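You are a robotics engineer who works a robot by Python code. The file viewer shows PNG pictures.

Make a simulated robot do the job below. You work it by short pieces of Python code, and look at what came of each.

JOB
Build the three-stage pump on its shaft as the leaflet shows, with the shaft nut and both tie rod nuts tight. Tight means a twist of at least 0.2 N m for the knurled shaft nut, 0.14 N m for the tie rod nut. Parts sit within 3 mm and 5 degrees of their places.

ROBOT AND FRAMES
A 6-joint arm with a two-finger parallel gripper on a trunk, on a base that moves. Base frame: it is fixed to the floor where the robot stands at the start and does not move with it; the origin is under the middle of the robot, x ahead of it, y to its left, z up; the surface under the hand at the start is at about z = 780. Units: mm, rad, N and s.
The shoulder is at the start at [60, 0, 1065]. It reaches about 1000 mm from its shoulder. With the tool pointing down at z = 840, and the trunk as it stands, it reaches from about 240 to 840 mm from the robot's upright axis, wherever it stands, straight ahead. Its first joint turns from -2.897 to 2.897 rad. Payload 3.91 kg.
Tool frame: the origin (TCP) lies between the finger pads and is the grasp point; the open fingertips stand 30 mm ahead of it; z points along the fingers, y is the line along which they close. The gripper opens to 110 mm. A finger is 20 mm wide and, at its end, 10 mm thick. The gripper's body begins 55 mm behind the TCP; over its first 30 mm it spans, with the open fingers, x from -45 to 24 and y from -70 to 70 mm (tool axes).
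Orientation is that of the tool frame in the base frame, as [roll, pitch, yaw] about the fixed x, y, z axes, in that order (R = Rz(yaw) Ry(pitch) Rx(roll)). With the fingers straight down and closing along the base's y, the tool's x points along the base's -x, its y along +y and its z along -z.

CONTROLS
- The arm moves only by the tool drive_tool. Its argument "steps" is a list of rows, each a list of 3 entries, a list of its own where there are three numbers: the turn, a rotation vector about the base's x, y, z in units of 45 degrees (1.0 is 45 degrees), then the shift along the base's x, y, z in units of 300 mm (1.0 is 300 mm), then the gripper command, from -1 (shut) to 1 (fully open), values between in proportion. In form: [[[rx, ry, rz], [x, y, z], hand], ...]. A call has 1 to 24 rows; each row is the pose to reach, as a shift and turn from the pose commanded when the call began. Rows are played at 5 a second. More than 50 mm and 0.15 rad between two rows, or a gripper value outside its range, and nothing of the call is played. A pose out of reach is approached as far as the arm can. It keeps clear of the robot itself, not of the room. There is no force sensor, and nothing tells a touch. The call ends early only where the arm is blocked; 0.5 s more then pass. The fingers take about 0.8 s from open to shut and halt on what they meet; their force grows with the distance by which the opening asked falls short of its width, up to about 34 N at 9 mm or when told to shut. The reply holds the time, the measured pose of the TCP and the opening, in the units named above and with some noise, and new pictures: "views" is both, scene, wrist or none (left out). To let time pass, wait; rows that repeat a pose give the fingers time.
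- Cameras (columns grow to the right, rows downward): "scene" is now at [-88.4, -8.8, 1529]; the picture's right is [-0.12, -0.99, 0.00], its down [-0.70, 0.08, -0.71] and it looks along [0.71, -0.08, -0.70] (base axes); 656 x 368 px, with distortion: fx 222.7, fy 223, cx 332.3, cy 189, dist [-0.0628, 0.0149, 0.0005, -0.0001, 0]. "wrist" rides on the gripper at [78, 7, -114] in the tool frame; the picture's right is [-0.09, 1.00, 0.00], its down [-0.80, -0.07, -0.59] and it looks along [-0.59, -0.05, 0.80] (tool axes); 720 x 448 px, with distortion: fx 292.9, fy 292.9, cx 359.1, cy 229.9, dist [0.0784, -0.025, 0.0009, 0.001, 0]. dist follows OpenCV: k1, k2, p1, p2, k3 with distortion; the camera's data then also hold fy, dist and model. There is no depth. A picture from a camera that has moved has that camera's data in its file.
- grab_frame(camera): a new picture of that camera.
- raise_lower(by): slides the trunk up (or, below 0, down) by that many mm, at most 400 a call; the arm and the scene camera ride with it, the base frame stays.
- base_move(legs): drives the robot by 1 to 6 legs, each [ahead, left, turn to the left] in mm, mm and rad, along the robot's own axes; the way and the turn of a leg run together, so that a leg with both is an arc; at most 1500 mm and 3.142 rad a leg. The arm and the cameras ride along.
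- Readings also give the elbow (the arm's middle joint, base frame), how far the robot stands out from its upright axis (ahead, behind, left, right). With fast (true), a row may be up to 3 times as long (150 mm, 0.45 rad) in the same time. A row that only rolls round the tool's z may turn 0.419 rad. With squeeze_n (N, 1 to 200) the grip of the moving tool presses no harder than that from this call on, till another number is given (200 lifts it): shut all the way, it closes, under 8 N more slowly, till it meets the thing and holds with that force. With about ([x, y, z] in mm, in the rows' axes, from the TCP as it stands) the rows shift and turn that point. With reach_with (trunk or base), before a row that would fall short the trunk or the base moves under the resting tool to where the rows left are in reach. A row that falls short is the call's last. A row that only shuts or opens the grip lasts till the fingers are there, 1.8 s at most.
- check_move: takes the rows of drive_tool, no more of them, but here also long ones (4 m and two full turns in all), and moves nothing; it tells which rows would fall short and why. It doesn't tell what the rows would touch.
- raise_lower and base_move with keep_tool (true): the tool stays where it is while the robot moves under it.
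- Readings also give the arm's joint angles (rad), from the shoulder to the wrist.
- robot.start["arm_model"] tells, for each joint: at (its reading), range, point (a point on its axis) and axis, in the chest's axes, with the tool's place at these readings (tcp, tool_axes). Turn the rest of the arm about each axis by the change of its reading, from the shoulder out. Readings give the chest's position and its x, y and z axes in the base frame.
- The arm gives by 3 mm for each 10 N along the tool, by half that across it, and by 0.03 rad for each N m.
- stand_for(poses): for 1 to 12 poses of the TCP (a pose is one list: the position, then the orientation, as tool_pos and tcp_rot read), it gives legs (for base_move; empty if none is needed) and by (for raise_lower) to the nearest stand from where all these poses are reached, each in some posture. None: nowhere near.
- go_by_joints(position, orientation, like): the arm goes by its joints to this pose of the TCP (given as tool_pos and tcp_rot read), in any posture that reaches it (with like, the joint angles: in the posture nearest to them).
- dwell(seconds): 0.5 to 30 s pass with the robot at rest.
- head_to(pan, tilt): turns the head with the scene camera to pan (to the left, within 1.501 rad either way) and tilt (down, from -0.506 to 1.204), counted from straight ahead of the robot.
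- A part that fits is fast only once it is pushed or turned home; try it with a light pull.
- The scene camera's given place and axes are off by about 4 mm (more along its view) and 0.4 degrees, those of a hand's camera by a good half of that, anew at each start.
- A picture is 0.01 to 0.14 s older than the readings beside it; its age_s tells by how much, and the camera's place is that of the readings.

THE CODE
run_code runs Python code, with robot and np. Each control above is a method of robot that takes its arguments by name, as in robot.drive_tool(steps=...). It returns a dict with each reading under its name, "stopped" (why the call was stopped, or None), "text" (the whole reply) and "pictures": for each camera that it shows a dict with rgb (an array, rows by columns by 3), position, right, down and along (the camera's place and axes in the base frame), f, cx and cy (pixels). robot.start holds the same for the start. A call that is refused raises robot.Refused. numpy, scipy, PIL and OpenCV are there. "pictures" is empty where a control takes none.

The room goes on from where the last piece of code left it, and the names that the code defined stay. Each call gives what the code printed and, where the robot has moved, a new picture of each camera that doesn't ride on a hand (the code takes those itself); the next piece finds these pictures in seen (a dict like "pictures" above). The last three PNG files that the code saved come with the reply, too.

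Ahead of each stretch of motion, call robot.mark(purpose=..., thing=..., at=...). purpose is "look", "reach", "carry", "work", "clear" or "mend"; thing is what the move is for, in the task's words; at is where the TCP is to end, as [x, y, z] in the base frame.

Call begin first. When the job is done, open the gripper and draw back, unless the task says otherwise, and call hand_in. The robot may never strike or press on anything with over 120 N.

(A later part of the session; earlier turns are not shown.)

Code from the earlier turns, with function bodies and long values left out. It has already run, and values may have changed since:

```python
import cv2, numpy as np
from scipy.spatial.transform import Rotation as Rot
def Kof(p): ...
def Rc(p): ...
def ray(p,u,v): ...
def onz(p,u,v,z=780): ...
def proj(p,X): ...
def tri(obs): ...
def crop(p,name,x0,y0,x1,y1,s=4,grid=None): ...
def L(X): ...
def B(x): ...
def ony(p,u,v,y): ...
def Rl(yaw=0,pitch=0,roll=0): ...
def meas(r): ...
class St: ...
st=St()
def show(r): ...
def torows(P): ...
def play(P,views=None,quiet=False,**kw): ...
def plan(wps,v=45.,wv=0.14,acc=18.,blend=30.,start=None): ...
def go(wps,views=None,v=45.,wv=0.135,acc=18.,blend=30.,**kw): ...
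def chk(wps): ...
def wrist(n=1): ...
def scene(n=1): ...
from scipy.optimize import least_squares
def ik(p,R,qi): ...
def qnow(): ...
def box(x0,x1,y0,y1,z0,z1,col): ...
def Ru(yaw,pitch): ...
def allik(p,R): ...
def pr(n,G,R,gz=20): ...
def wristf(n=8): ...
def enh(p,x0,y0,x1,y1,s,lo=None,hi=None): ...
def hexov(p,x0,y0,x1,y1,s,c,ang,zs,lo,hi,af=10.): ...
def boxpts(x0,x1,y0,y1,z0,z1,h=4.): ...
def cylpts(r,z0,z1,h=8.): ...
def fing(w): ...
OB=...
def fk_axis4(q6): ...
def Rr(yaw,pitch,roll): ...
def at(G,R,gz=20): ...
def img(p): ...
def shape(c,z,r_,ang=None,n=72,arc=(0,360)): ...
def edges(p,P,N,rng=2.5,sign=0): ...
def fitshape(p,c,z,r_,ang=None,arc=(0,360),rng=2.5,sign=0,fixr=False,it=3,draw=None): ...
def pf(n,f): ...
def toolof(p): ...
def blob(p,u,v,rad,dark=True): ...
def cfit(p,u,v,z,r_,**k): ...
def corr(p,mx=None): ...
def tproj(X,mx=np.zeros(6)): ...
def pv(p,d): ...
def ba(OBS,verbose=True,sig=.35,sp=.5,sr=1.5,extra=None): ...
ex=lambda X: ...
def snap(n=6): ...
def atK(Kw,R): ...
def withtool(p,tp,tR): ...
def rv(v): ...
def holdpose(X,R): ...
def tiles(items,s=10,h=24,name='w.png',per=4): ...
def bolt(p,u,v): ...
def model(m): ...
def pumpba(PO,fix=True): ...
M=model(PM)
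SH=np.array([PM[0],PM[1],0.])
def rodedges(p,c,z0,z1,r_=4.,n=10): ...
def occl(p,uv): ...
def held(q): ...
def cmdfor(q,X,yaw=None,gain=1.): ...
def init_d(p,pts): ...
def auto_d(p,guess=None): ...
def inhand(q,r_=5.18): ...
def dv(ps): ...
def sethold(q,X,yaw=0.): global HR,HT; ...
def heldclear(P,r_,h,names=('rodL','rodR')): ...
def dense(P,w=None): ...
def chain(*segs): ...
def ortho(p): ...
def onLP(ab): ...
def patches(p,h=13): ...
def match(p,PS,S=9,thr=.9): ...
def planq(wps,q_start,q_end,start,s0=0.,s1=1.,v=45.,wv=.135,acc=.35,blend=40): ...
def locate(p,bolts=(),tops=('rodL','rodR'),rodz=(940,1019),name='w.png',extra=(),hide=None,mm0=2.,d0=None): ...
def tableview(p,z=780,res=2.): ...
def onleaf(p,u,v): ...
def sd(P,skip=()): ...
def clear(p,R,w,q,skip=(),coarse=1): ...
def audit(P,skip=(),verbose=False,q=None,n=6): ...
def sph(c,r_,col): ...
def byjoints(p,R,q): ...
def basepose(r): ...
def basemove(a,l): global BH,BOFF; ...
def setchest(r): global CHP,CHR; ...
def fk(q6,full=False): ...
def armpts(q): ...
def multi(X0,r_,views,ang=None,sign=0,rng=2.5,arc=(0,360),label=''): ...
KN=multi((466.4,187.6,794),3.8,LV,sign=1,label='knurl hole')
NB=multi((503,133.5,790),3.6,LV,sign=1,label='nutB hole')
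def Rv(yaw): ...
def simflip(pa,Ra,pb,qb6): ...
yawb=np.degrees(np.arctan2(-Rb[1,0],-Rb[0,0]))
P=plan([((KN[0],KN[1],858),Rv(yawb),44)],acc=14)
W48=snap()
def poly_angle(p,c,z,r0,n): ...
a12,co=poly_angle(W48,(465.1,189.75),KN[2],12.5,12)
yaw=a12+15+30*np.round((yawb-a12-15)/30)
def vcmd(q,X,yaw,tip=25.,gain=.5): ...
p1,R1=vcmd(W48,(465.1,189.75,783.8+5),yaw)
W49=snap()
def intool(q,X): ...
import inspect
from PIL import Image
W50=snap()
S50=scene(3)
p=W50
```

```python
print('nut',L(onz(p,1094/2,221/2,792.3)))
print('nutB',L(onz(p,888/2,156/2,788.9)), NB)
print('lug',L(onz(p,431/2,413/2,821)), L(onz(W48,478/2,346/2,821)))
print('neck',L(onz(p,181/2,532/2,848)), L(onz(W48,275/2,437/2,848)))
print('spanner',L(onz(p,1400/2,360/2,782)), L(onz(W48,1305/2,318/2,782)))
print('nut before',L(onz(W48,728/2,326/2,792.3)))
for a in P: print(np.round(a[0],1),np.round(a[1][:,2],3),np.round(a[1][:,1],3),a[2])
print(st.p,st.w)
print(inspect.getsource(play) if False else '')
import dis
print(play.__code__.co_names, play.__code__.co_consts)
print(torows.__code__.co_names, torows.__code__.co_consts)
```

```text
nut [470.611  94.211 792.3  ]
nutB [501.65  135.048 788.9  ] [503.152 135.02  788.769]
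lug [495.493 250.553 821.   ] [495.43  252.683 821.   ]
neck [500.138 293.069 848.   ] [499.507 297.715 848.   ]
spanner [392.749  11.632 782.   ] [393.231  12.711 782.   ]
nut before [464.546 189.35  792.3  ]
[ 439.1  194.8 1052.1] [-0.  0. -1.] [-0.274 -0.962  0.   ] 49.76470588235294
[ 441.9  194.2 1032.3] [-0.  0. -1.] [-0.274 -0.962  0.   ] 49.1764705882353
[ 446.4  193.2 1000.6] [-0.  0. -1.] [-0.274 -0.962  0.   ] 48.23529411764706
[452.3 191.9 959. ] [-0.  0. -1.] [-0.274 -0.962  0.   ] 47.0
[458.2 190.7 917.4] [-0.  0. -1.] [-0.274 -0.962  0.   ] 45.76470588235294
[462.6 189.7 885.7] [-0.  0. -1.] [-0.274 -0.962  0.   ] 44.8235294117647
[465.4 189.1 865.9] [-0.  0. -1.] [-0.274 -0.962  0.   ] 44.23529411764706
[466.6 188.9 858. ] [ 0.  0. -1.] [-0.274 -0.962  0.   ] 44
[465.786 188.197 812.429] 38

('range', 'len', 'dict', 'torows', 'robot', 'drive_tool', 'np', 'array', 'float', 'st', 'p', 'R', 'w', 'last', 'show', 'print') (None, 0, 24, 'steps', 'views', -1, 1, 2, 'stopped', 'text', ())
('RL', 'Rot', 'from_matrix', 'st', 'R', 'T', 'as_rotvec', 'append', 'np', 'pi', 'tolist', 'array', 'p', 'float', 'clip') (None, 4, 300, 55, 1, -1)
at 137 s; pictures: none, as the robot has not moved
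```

```python
for k,v in list(globals().items()):
    try:
        if isinstance(v,list) and len(v)>0 and isinstance(v[-1],(tuple,list)) and len(v[-1])==3 and np.linalg.norm(np.array(v[-1][0],float)-st.p)<3:
            print(k)
            for a in v: print('  ',np.round(a[0],1),a[2])
    except Exception as e: pass
print(audit([(st.p,st.R,38)],skip=('knurl',),verbose=True))
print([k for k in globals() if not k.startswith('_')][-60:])
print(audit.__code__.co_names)
```

```text
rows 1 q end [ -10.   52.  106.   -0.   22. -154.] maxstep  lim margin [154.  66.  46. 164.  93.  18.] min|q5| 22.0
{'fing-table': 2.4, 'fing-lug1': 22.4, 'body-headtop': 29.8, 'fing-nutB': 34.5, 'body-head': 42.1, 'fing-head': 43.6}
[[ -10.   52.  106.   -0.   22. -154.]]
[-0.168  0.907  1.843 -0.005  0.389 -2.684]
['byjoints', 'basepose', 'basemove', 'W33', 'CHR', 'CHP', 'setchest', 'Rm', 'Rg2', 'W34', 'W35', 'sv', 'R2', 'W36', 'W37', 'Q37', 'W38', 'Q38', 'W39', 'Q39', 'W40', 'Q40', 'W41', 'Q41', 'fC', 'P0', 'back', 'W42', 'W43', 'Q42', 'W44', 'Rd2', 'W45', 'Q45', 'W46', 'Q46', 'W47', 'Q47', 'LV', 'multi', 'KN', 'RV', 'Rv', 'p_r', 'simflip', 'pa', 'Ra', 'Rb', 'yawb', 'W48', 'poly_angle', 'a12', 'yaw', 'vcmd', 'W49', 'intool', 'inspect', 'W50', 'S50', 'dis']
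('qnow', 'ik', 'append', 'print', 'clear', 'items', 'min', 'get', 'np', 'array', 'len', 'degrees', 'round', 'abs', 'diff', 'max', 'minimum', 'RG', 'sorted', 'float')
at 137 s; pictures: none, as the robot has not moved
```

```python
st.p,st.R=meas(st.last); st.w=38
print(st.p,st.R)
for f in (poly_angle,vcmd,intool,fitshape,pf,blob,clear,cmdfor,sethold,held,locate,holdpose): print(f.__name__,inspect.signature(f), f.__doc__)
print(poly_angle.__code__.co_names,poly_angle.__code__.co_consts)
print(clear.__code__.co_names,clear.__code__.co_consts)
crop(W50,'n.png',495,65,590,150,10,True)
print('plate corner',L(onz(W50,1268/2,186/2,786)),L(onz(W50,1375/2,97/2,792)))
OB['knurl']=(470.6,94.2,13,793)
for yw in (168,160,150,135,120,90,60,30,0,-30,-56):
    print(yw); audit([(np.array([470.6,94.2,813.]),Rv(yw),50)],skip=('knurl',))
```

```text
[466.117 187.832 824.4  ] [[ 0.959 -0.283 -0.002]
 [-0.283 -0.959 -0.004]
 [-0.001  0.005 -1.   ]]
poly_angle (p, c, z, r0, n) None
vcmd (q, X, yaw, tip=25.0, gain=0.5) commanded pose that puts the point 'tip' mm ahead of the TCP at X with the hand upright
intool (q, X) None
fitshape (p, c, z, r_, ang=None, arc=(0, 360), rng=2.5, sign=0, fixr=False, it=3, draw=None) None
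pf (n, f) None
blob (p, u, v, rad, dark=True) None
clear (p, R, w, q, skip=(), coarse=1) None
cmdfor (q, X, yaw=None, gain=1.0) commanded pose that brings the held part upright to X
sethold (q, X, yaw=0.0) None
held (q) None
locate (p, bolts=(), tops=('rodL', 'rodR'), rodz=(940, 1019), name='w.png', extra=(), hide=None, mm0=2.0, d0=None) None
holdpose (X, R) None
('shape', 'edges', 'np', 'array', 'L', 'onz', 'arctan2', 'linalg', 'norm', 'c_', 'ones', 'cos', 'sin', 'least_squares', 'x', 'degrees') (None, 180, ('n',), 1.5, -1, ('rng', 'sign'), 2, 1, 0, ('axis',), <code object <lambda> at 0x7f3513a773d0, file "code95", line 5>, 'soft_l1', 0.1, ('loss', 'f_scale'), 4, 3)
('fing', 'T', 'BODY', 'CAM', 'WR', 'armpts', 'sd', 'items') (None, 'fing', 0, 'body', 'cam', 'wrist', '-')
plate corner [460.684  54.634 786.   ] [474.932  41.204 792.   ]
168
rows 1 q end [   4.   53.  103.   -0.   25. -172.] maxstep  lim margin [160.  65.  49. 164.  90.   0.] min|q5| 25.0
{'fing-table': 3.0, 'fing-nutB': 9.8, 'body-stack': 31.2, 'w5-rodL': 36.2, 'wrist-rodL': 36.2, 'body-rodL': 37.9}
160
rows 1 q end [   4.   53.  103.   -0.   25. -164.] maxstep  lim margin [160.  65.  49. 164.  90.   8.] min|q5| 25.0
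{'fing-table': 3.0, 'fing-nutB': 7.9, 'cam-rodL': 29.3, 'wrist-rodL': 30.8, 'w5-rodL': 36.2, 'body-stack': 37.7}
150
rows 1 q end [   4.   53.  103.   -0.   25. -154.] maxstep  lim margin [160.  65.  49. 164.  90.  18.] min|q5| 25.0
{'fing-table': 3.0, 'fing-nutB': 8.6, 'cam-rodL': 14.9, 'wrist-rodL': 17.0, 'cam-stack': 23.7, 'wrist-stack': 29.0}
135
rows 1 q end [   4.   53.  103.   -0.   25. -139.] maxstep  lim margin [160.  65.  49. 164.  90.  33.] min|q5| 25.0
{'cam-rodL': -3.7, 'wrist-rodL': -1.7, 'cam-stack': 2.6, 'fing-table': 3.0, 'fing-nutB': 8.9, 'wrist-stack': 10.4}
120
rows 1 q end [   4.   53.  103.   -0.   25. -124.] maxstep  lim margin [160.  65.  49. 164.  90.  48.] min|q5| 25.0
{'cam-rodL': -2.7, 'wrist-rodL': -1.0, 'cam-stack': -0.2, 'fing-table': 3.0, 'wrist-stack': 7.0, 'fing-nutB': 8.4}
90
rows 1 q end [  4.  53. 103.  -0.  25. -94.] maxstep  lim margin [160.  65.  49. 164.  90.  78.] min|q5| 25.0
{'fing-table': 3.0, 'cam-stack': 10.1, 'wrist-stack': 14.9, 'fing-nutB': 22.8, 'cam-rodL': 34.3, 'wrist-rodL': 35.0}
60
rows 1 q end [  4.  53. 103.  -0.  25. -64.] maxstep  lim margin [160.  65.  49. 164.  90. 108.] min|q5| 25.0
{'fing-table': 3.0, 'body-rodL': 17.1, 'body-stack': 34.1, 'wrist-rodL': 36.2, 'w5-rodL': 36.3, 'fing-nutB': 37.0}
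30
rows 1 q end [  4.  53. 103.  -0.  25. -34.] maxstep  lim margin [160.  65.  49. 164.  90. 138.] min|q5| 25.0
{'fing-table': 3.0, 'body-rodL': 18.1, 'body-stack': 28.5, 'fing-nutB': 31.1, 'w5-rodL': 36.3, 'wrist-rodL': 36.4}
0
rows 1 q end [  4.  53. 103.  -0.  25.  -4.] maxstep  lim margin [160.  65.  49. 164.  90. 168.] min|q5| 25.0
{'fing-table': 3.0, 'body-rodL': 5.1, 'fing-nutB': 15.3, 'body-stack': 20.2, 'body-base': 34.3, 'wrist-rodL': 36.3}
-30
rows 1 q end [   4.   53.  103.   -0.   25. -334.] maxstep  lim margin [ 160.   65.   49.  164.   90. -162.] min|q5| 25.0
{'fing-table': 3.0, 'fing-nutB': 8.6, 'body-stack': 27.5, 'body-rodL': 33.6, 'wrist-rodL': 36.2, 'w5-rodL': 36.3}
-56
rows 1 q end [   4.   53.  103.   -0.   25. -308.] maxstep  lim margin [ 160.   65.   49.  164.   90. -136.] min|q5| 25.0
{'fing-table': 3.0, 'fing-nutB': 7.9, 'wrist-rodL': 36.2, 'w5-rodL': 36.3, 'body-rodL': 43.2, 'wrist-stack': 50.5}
at 137 s; pictures: n.png
```

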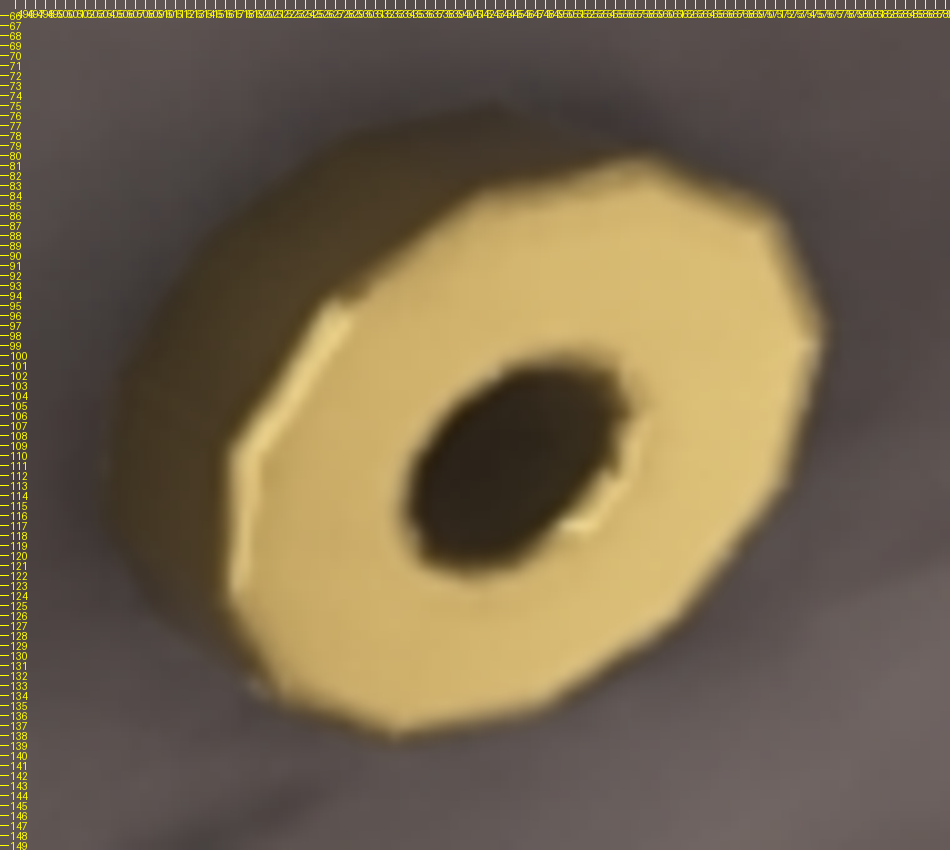

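```python
print(poly_angle(W50,np.array([470.6,94.2]),792.3,12.5,12))
V=[(650,157),(775,212),(824,335),(785,487),(683,615),(545,708),(397,738),(275,697),(228,597),(230,452),(330,303),(483,192)]
Vl=np.array([L(onz(W50,495+u/10-.5,65+v/10-.5,792.0))[:2] for u,v in V]); c=Vl.mean(0)
print(c,np.linalg.norm(Vl-c,axis=1),np.degrees(np.arctan2(*(Vl-c).T[::-1]))%30)
```

```text
(np.float64(5.4652590220085076), array([12.384,  0.11 ,  0.435,  0.054,  0.118]))
[470.376  94.573] [12.882 12.731 12.782 12.867 12.759 12.843 12.735 12.796 12.474 13.265
 13.121 13.042] [4.984 4.301 3.435 3.11  5.133 6.144 5.801 4.179 5.714 4.475 4.947 5.332]
at 137 s; pictures: none, as the robot has not moved
```

```python
KN=np.array([470.4,94.5,792.3])
R=Rv(165)
P=plan([(np.array([466.5,180,846.]),R,46),(np.array([470.4,100,850.]),R,46),(np.array([470.4,94.5,838.]),R,46)],v=30,blend=12)
P=[(a,b,46) for a,b,c in P]
audit(P)
for a in P: print(np.round(a[0],1),a[2])
robot.mark(purpose="mend",thing="knurled shaft nut",at=B(P[-1][0]).tolist())
play(P)
W51=snap()
Image.fromarray(np.clip(W51['rgb'],0,255).astype(np.uint8)).resize((1440,896),Image.LANCZOS).save('w.png')
```

```text
rows 5 q end [   4.   49.  103.   -0.   28. -169.] maxstep [4. 1. 1. 0. 2. 4.] lim margin [155.  69.  46. 164.  86.   3.] min|q5| 26.0
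{'fing-knurl': 17.9, 'fing-nutB': 21.7, 'fing-table': 26.0, 'fing-lug1': 26.6, 'body-stack': 33.7, 'cam-rodL': 36.2}
[466.3 183.5 836.1] 46
[467.5 160.  847. ] 46
[469.  129.  848.6] 46
[470.3 101.1 846.5] 46
[470.4  94.5 838. ] 46
t 138.8 pos [469.9  95.1 838.6] err [-0.5  0.6  0.6] roterr [ 0.006  0.001 -0.001] w 45.6 stop None q [0.066, 0.852, 0.0, 1.798, 0.012, 0.492, -2.96]
cam-derived tool [470.5  95.6 839.2] d [0.1 1.1 1.2] dr [0.004 0.002 0.001]
at 139 s; pictures: scene, w.png
```

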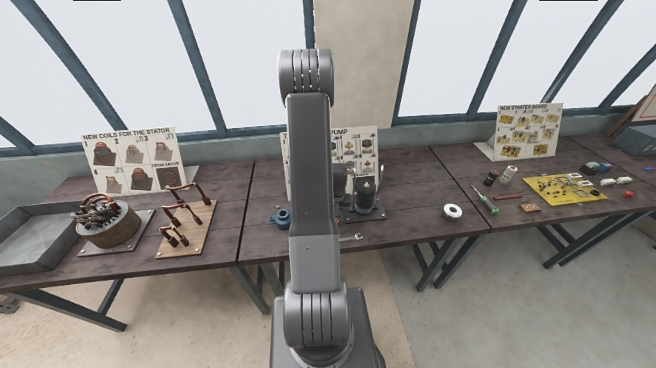

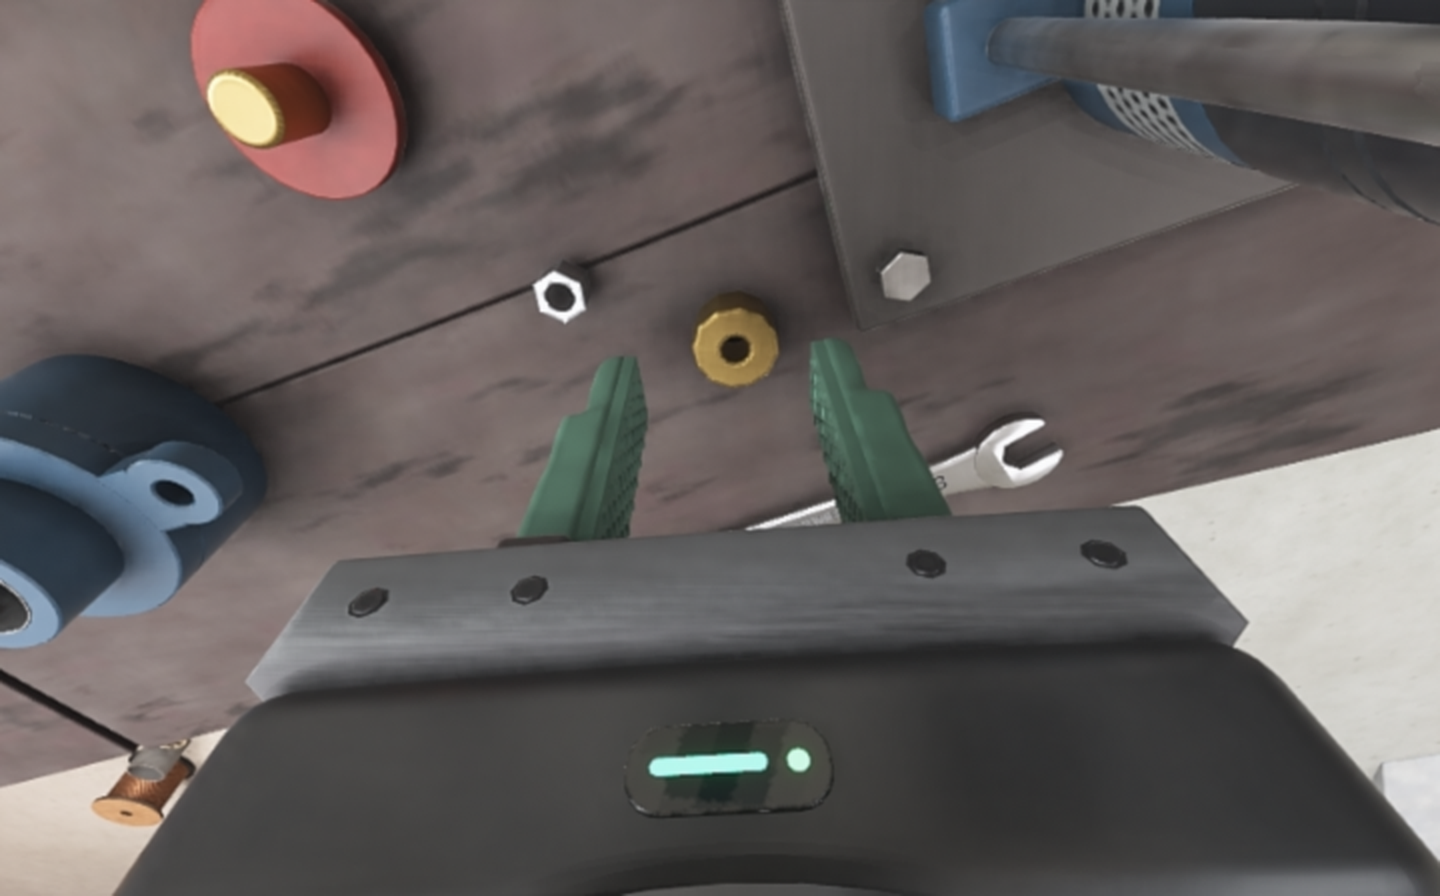

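```python
q=W51
c=L(onz(q,735/2,348/2,792.3)); print(c)
print(fitshape(q,c[:2],792.3,12.4,rng=1.5,sign=-1))
print(poly_angle(q,c[:2],792.3,12.5,12))
print(intool(q,c))
print('plate corner',L(onz(q,864/2,330/2,786)),L(onz(q,818/2,175/2,786)))
print(vcmd(q,np.array([c[0],c[1],783.5]),165,tip=30))
crop(q,'n.png',290,130,450,230,8,False)
```

```text
[470.539  92.371 792.3  ]
{'c': array([470.62,  92.35]), 'r': np.float64(12.37), 'ang': np.float64(0.0), 'uv': array([367.49, 173.88]), 'rms': 0.4, 'P': array([[482.985,  92.352, 792.3  ],
       [482.938,  93.43 , 792.3  ],
       [482.797,  94.5  , 792.3  ],
       [482.564,  95.554, 792.3  ],
       [482.239,  96.583, 792.3  ],
       [481.827,  97.58 , 792.3  ],
       [481.328,  98.537, 792.3  ],
       [480.748,  99.447, 792.3  ],
       [480.092, 100.303, 792.3  ],
       [479.363, 101.099, 792.3  ],
       [478.567, 101.828, 792.3  ],
       [477.711, 102.484, 792.3  ],
       [476.801, 103.064, 792.3  ],
       [475.844, 103.562, 792.3  ],
       [474.847, 103.975, 792.3  ],
       [473.818, 104.3  , 792.3  ],
       [472.764, 104.533, 792.3  ],
       [471.694, 104.674, 792.3  ],
       [470.616, 104.721, 792.3  ],
       [469.538, 104.674, 792.3  ],
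       [468.469, 104.533, 792.3  ],
       [467.415, 104.3  , 792.3  ],
       [466.386, 103.975, 792.3  ],
       [465.389, 103.562, 792.3  ],
       [464.432, 103.064, 792.3  ],
       [463.522, 102.484, 792.3  ],
       [462.666, 101.828, 792.3  ],
       [461.87 , 101.099, 792.3  ],
       [461.141, 100.303, 792.3  ],
       [460.484,  99.447, 792.3  ],
       [459.904,  98.537, 792.3  ],
       [459.406,  97.58 , 792.3  ],
       [458.993,  96.583, 792.3  ],
       [458.669,  95.554, 792.3  ],
       [458.435,  94.5  , 792.3  ],
       [458.294,  93.43 , 792.3  ],
       [458.247,  92.352, 792.3  ],
       [458.294,  91.274, 792.3  ],
       [458.435,  90.204, 792.3  ],
       [458.669,  89.151, 792.3  ],
       [458.993,  88.122, 792.3  ],
       [459.406,  87.125, 792.3  ],
       [459.904,  86.168, 792.3  ],
       [460.484,  85.258, 792.3  ],
       [461.141,  84.402, 792.3  ],
       [461.87 ,  83.606, 792.3  ],
       [462.666,  82.877, 792.3  ],
       [463.522,  82.22 , 792.3  ],
       [464.432,  81.64 , 792.3  ],
       [465.389,  81.142, 792.3  ],
       [466.386,  80.729, 792.3  ],
       [467.415,  80.405, 792.3  ],
       [468.469,  80.171, 792.3  ],
       [469.538,  80.03 , 792.3  ],
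       [470.616,  79.983, 792.3  ],
       [471.694,  80.03 , 792.3  ],
       [472.764,  80.171, 792.3  ],
       [473.818,  80.405, 792.3  ],
       [474.847,  80.729, 792.3  ],
       [475.844,  81.142, 792.3  ],
       [476.801,  81.64 , 792.3  ],
       [477.711,  82.22 , 792.3  ],
       [478.567,  82.877, 792.3  ],
       [479.363,  83.606, 792.3  ],
       [480.092,  84.402, 792.3  ],
       [480.748,  85.258, 792.3  ],
       [481.328,  86.168, 792.3  ],
       [481.827,  87.125, 792.3  ],
       [482.239,  88.122, 792.3  ],
       [482.564,  89.151, 792.3  ],
       [482.797,  90.204, 792.3  ],
       [482.938,  91.274, 792.3  ]])}
(np.float64(5.229069721467374), array([12.355,  0.083,  0.02 ,  0.107,  0.207]))
[ 0.984  3.284 46.928]
plate corner [459.632  54.791 786.   ] [505.701  57.522 786.   ]
(array([470.449,  91.209, 812.257]), array([[ 0.966, -0.259,  0.001],
       [-0.259, -0.966, -0.002],
       [ 0.001,  0.002, -1.   ]]))
at 139 s; pictures: n.png
```

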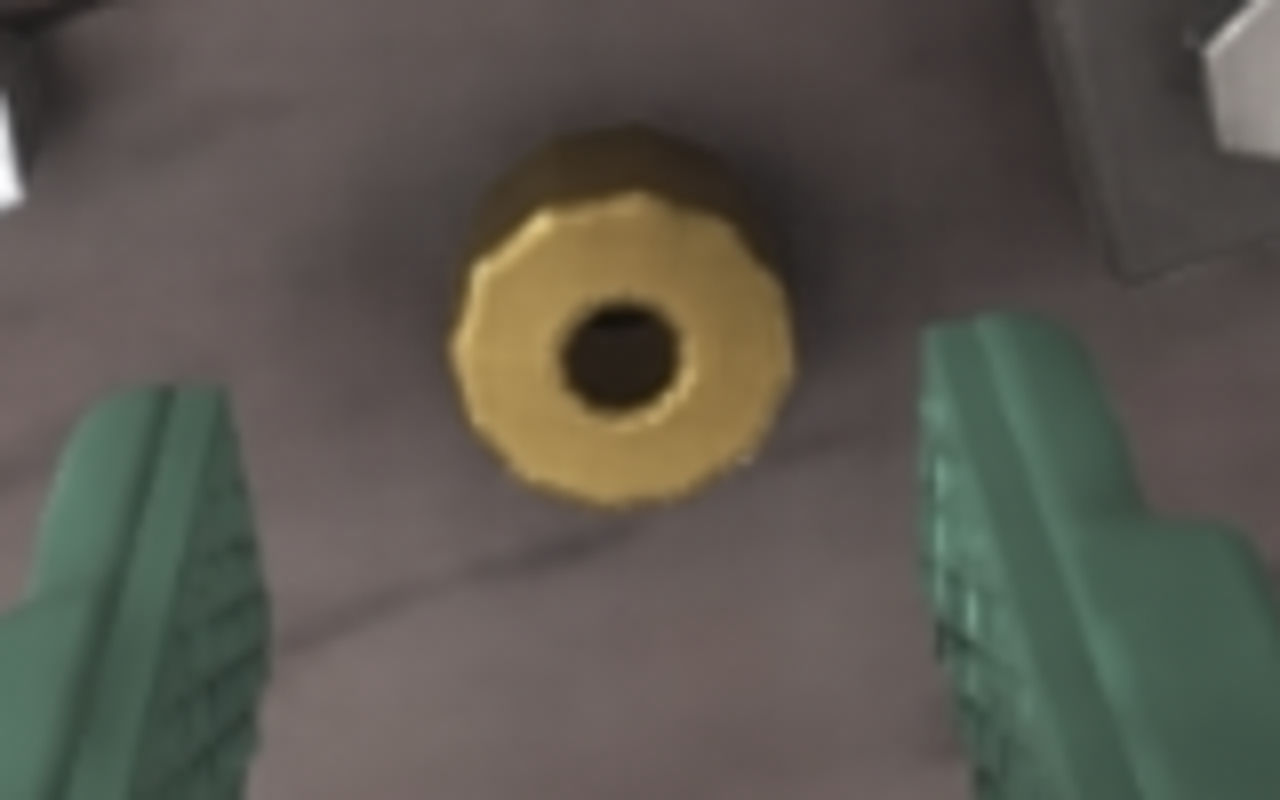

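```python
KN=np.array([470.6,92.35,792.3])
p,R=vcmd(W51,np.array([KN[0],KN[1],784.0]),165,tip=30)
mid=p.copy(); mid[2]=828
P=[(mid,R,42),((mid+p)/2-[0,0,2],R,42),(p,R,42)]
robot.mark(purpose="reach",thing="knurled shaft nut",at=B(p).tolist())
play(P)
W52=snap()
crop(W52,'n.png',290,130,450,250,8,False)
```

```text
t 139.8 pos [470.9  91.1 814. ] err [ 0.4 -0.1  1.2] roterr [ 0.002 -0.002 -0.001] w 41.8 stop None q [0.072, 0.916, 0.0, 1.794, -0.002, 0.426, -2.955]
cam-derived tool [470.5  92.2 815.1] d [-0.   1.   2.3] dr [0.002 0.    0.002]
at 140 s; pictures: scene, n.png
```

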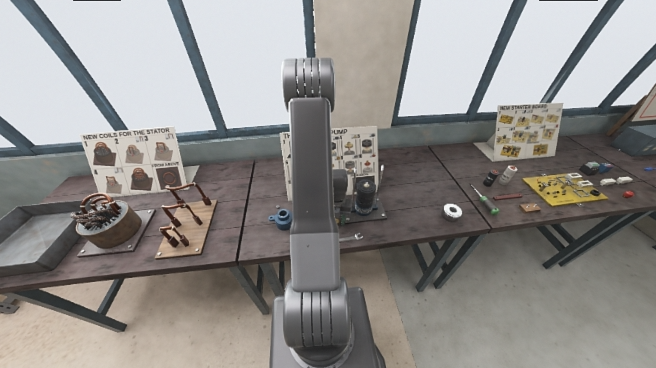

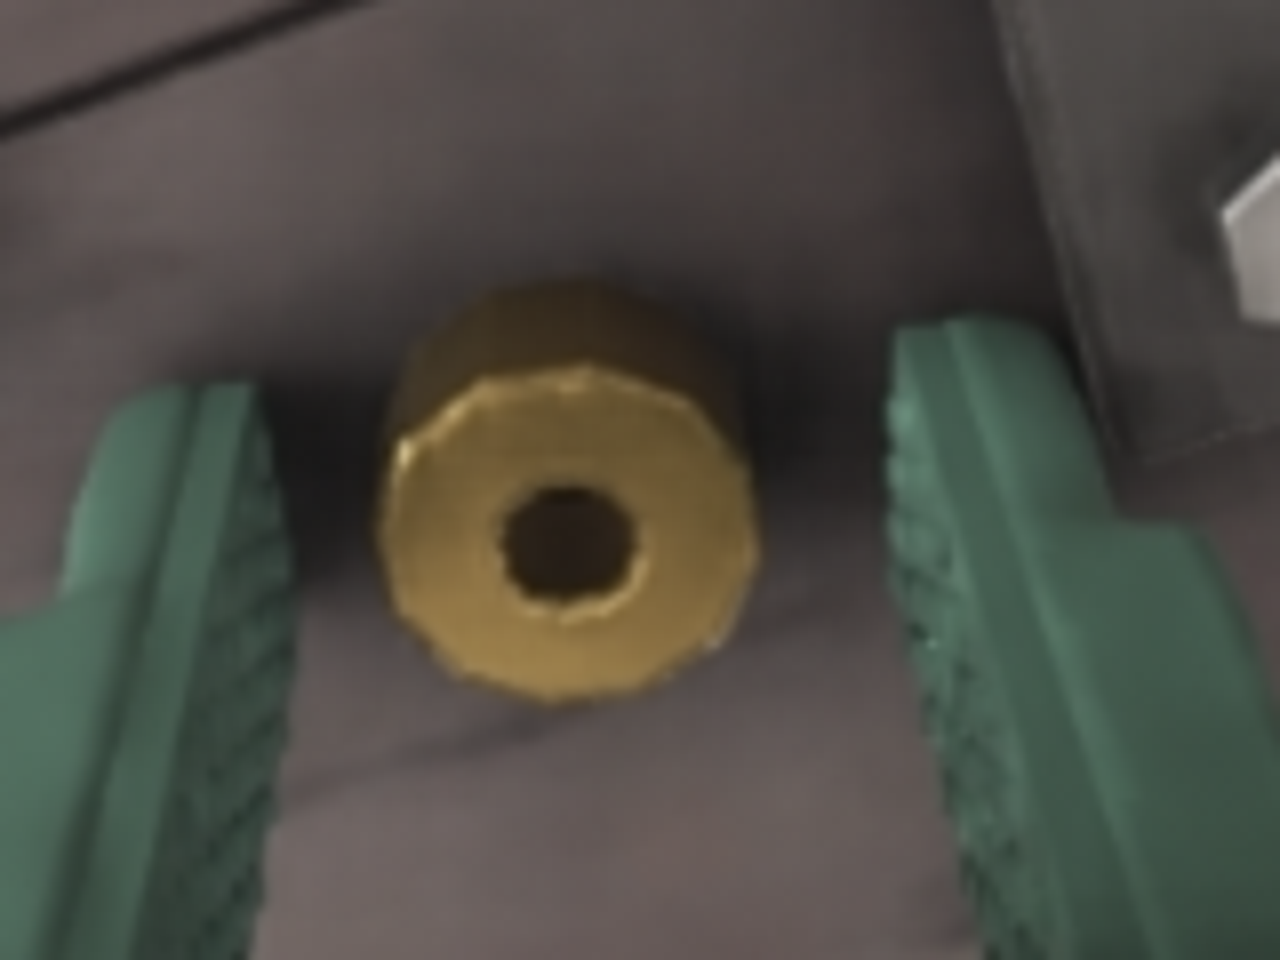

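```python
q=W52
c=L(onz(q,290+570/8-.5,130+540/8-.5,792.3))
f=fitshape(q,c[:2],792.3,12.4,rng=1.5,sign=-1); print(f['c'],f['r'],intool(q,np.r_[f['c'],792.3]))
p=st.p+[0,0,-1.2]
play([(p,st.R,32),(p,st.R,0),(p,st.R,0)])
W53=snap()
q=W53
f=fitshape(q,c[:2],792.3,12.4,rng=1.5,sign=-1); print(f['c'],f['r'],intool(q,np.r_[f['c'],792.3]))
crop(W53,'n.png',290,130,450,250,8,False)
```

```text
[470.42  93.4 ] 12.51 [-0.36  -1.123 22.776]
t 140.9 pos [471.3  91.2 812. ] err [ 0.8 -0.   0.4] roterr [0.003 0.002 0.001] w 24.4 stop None q [0.072, 0.918, 0.0, 1.794, 0.0, 0.428, -2.957]
cam-derived tool [471.3  91.9 812.2] d [0.8 0.8 0.6] dr [ 0.001 -0.     0.   ]
[471.93  92.07] 12.12 [ 0.54  -0.303 19.872]
at 141 s; pictures: scene, n.png
```

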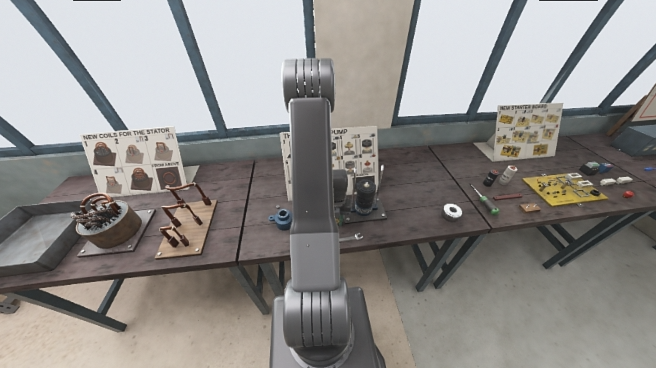

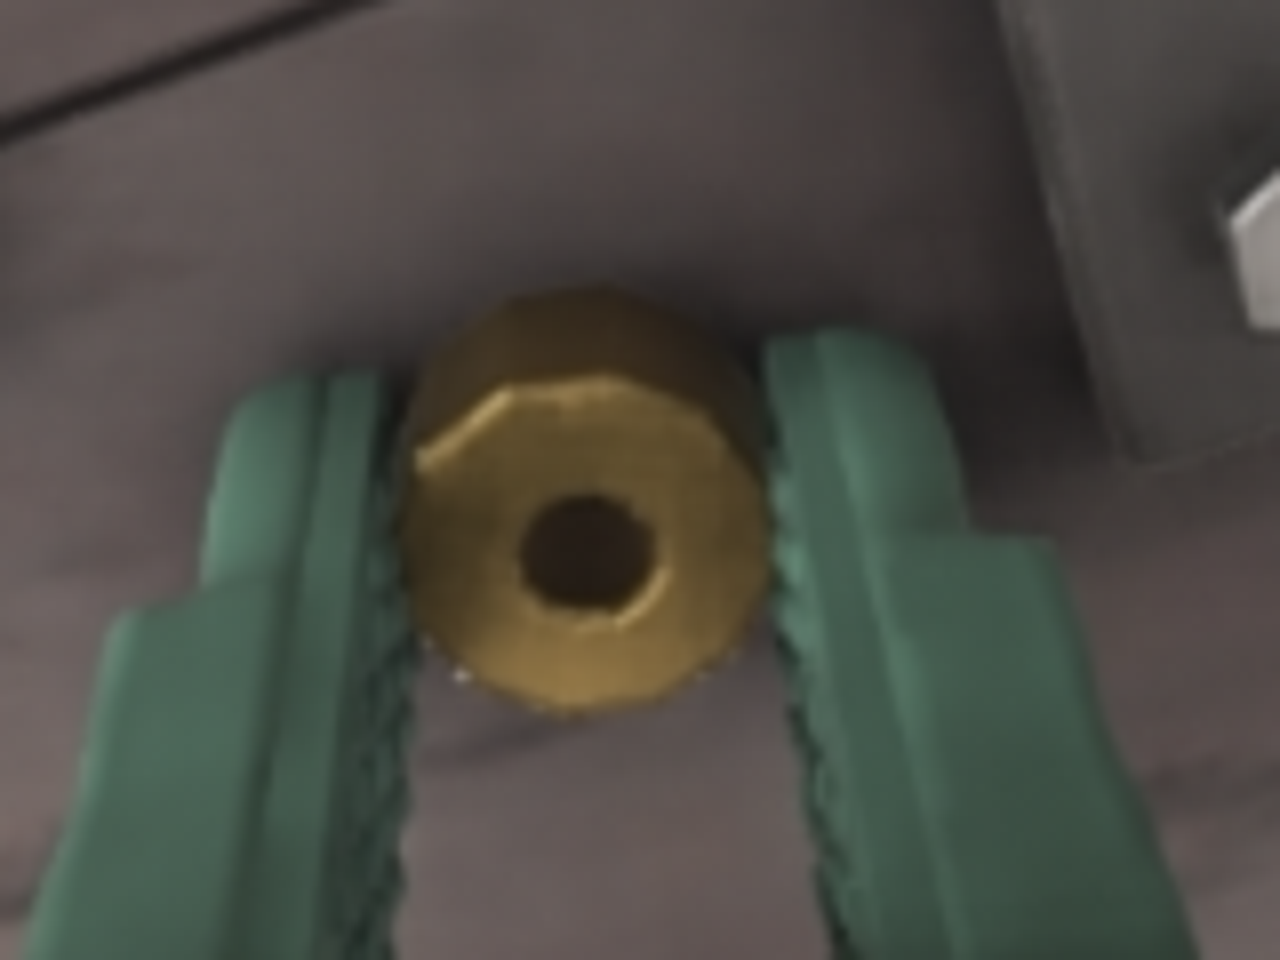

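```python
q=W53
c=L(onz(q,290+590/8-.5,130+553/8-.5,q['tp'][2]-20.7))
f=fitshape(q,c[:2],q['tp'][2]-20.7,4.3,rng=1.2,sign=1); print(f['c'],f['r'],f['rms'],intool(q,np.r_[f['c'],q['tp'][2]-20.7]))
NT=intool(q,np.r_[f['c'],q['tp'][2]-20.7])
OB.pop('knurl',None)
SH3=np.array([SH[0],SH[1],0.])
wps=[(np.array([468,92,900.]),Rv(165),0),(np.array([466,85,1010.]),Rv(160),0),(np.array([470,5,1040.]),Rv(140),0),(SH3+[0,0,1022],Rv(133),0)]
P=plan(wps,v=45,blend=35)
audit(P)
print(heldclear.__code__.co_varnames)
for a in P: print(np.round(a[0],1))
```

```text
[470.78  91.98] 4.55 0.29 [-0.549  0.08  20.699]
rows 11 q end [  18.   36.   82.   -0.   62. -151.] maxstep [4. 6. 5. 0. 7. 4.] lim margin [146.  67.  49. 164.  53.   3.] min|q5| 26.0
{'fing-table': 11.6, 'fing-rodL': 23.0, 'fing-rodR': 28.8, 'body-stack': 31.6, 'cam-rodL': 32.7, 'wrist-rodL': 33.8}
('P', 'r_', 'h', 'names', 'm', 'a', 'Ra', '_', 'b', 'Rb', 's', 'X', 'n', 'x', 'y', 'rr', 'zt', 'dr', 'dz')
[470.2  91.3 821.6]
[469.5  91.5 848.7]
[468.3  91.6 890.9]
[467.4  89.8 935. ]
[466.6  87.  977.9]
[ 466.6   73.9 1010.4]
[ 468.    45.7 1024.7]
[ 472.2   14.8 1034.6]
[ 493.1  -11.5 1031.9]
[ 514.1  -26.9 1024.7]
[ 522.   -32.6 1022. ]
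at 141 s; pictures: none, as the robot has not moved
```

```python
wps=[(np.array([468,92,900.]),Rv(165),0),(np.array([464,85,1010.]),Rv(163),0),(np.array([468,3,1038.]),Rv(152),0),(SH3+[0,0,1022],Rv(148),0)]
P=plan(wps,v=45,blend=35)
audit(P)
robot.mark(purpose="carry",thing="knurled shaft nut",at=B(SH3+[0,0,979]).tolist())
play(P)
W54=snap()
Image.fromarray(np.clip(W54['rgb'],0,255).astype(np.uint8)).resize((1440,896),Image.LANCZOS).save('w.png')
crop(W54,'n.png',290,90,450,230,7,False)
```

```text
rows 10 q end [  18.   36.   82.   -0.   62. -166.] maxstep [5. 6. 6. 0. 7. 1.] lim margin [146.  67.  49. 164.  53.   3.] min|q5| 26.0
{'fing-table': 12.6, 'fing-rodL': 22.9, 'fing-rodR': 28.0, 'body-stack': 31.6, 'cam-rodL': 32.5, 'wrist-rodL': 33.7}
t 144.0 pos [ 522.1  -31.6 1021.2] err [ 0.1  1.  -0.8] roterr [-0.003 -0.003 -0.002] w 24.4 stop None q [0.311, 0.63, 0.0, 1.433, -0.002, 1.075, -2.897]
cam-derived tool [ 522.5  -31.5 1021.7] d [ 0.5  1.1 -0.3] dr [-0.001 -0.002  0.   ]
at 144 s; pictures: scene, w.png, n.png
```

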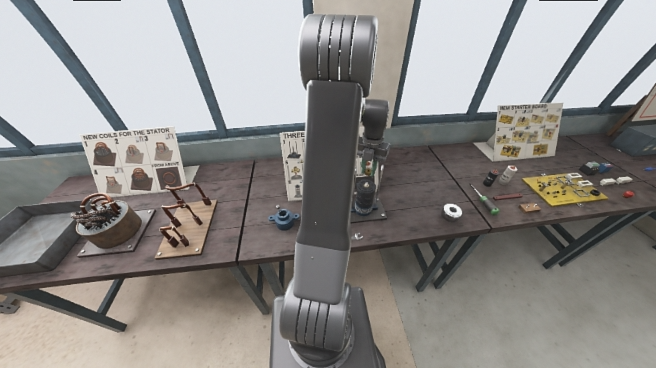

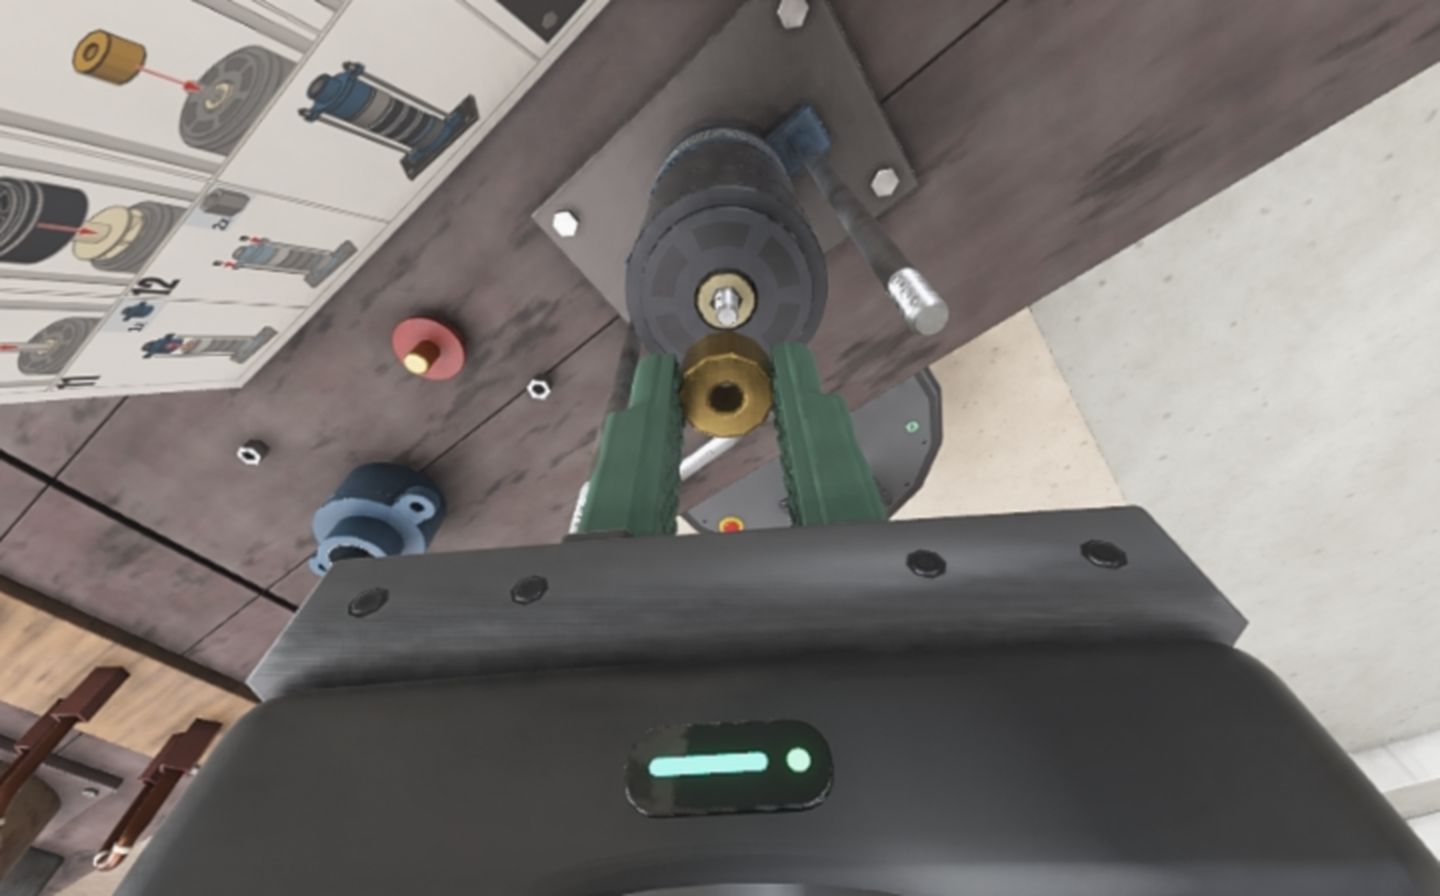

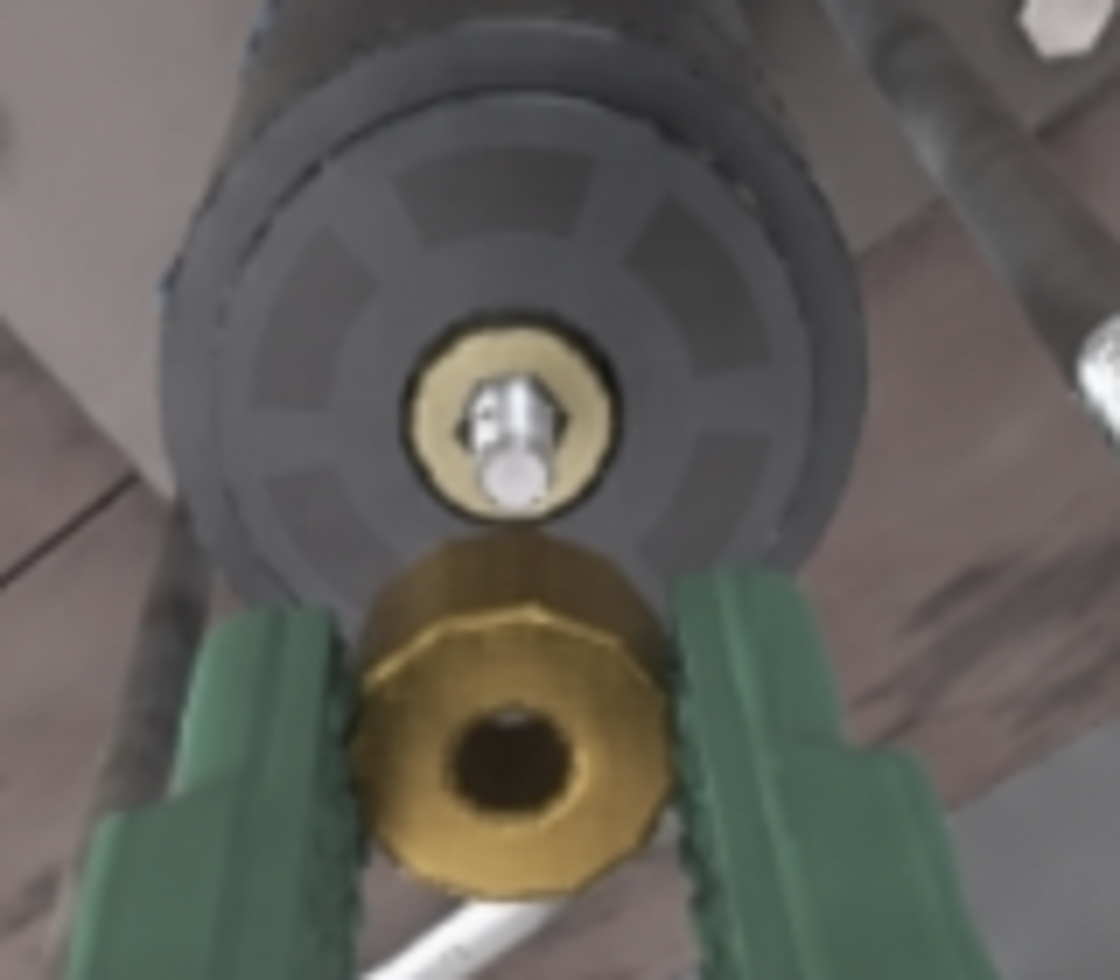

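```python
q=W54
print({k:np.round(v,2) if hasattr(v,'shape') else v for k,v in M.items()})
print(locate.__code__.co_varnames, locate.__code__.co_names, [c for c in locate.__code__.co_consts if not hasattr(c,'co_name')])
tip=L(onz(q,362.8,157.8,946.3)); print('tip',tip,intool(q,tip))
f=fitshape(q,SH[:2],932.5,9.7,rng=1.5,sign=-1); print('hub',f['c'],f['r'],f['rms'])
f=fitshape(q,SH[:2],931.07,30.5,rng=1.5,arc=(-140,80)); print('spigot',f['c'],f['r'],f['rms'])
zt=q['tp'][2]-20.7
c=L(onz(q,290+513/7-.5,90+760/7-.5,zt))
f=fitshape(q,c[:2],zt,4.3,rng=1.2,sign=1); print('hole',f['c'],f['r'],f['rms'],intool(q,np.r_[f['c'],zt]))
f=fitshape(q,c[:2],zt,12.4,rng=1.2,arc=(90,210)); print('outer',f['c'],f['r'],f['rms'],intool(q,np.r_[f['c'],zt]))
print('rodR top',L(onz(q,930/2-.25,318/2-.25,1023.2)))
for k in M:
    if k.startswith('b'): print(k,proj(q,B(np.array(M[k]))))
```

```text
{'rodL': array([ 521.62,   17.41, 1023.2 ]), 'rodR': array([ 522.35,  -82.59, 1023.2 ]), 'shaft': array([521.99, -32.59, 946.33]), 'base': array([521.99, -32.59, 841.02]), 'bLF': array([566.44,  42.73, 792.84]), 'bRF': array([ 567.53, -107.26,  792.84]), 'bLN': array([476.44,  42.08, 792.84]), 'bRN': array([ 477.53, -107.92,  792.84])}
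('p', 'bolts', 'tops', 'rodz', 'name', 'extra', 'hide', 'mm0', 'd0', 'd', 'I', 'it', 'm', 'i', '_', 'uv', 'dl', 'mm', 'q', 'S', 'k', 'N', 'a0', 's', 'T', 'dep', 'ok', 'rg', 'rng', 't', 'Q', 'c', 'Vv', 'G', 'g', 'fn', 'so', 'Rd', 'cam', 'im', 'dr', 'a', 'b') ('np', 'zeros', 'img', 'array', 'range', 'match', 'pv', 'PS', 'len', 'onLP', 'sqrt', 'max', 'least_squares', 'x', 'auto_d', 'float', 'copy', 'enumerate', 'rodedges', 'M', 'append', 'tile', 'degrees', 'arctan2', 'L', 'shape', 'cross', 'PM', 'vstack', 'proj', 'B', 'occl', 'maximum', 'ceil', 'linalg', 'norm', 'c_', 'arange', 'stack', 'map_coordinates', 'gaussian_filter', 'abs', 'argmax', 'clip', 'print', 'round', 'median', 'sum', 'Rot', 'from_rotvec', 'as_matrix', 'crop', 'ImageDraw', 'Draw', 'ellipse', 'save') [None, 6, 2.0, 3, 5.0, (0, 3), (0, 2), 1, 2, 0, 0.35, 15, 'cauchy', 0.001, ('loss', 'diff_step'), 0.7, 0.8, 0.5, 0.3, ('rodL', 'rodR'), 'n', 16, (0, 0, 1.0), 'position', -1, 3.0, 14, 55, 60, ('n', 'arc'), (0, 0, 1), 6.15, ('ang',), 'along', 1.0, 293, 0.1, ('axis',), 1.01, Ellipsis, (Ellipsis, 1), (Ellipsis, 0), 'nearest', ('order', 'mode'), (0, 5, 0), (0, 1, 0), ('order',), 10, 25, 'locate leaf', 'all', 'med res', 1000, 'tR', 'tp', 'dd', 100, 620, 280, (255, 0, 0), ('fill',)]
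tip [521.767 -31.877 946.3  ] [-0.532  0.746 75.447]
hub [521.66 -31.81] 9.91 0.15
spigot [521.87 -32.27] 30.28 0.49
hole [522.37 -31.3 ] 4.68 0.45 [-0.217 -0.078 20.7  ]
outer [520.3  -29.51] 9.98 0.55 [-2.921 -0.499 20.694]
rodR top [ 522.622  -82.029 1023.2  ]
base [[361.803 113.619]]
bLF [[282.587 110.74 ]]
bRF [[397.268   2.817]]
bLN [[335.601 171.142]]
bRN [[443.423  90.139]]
at 144 s; pictures: none, as the robot has not moved
```

```python
NT=np.array([-0.35,0,20.7])
def toolcmd(q,Xt,X,yaw,gain=0.5):
    # command that puts the tool-frame point Xt at X with the hand upright
    p,R=vcmd(q,X,yaw,tip=Xt[2],gain=gain)
    return p-R[:,0]*Xt[0]-R[:,1]*Xt[1],R
p,R=toolcmd(W54,NT,np.array([521.75,-31.85,946.3+14+2]),148)
print(p,R)
P=[(p+[0,0,28],R,0),(p+[0,0,12],R,0),(p+[0,0,3],R,0),(p,R,0)]
play(P)
W55=snap()
crop(W55,'n.png',280,90,460,250,6,False)
q=W55
f=fitshape(q,SH[:2],931.07,30.5,rng=1.5,arc=(-110,50)); print('spigot',f['c'],f['r'],f['rms'])
f=fitshape(q,SH[:2],931.07,30.3,rng=1.5,arc=(-110,50),fixr=True); print('spigot',f['c'],f['r'],f['rms'])
print('nut',q['tp']+q['tR']@NT)
```

```text
[521.537 -33.156 983.251] [[ 0.848 -0.53  -0.001]
 [-0.53  -0.848  0.   ]
 [-0.001  0.    -1.   ]]
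t 145.2 pos [522.8 -32.8 984.5] err [1.3 0.4 1.2] roterr [-0.002 -0.002 -0.002] w 24.4 stop None q [0.312, 0.684, 0.0, 1.47, -0.002, 0.983, -2.899]
cam-derived tool [520.8 -32.  984.4] d [-0.8  1.2  1.1] dr [-0.002 -0.    -0.001]
spigot [521.16 -32.42] 30.56 0.61
spigot [521.11 -32.78] 30.3 0.65
nut [520.442 -31.824 963.662]
at 145 s; pictures: scene, n.png
```

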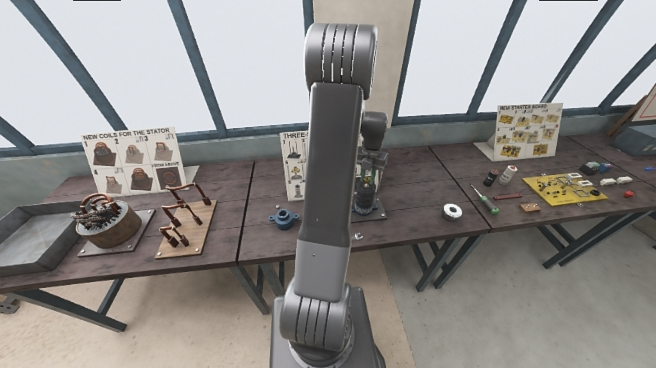

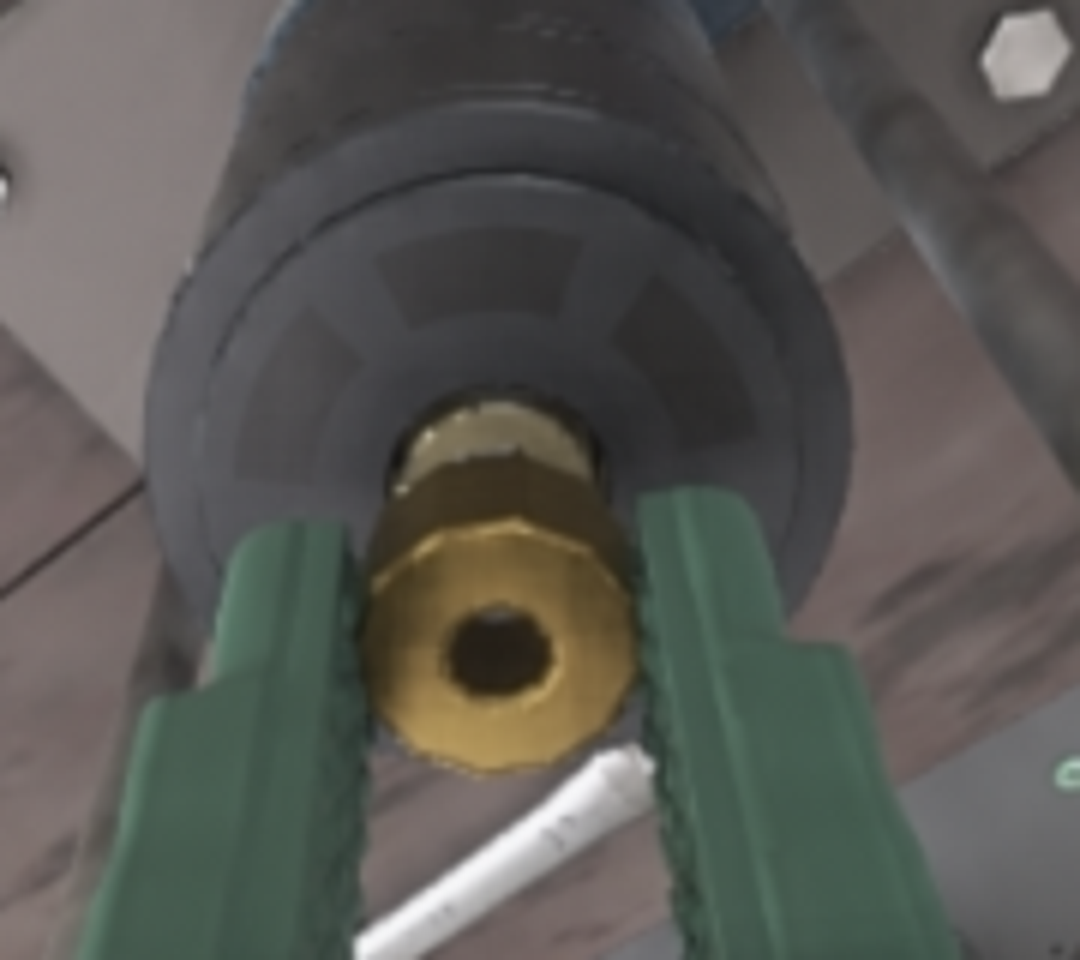

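```python
p=st.p+[0.4,-0.3,-6.5]
play([(st.p+[0.4,-0.3,-3.5],st.R,0),(p,st.R,0)])
W56=snap()
crop(W56,'n.png',280,90,460,250,6,False)
q=W56
f=fitshape(q,SH[:2],931.07,30.3,rng=1.5,arc=(-110,50),fixr=True); print('spigot',f['c'],f['r'],f['rms'])
print('nut',q['tp']+q['tR']@NT)
```

```text
t 145.9 pos [522.8 -33.4 979.6] err [0.9 0.1 2.8] roterr [-0.003 -0.004 -0.002] w 24.4 stop None q [0.312, 0.695, 0.0, 1.468, 0.0, 0.974, -2.899]
cam-derived tool [521.9 -30.9 981.1] d [0.  2.6 4.3] dr [-0.002 -0.004 -0.001]
spigot [520.88 -31.29] 30.3 0.59
nut [521.71  -30.743 960.35 ]
at 146 s; pictures: scene, n.png
```

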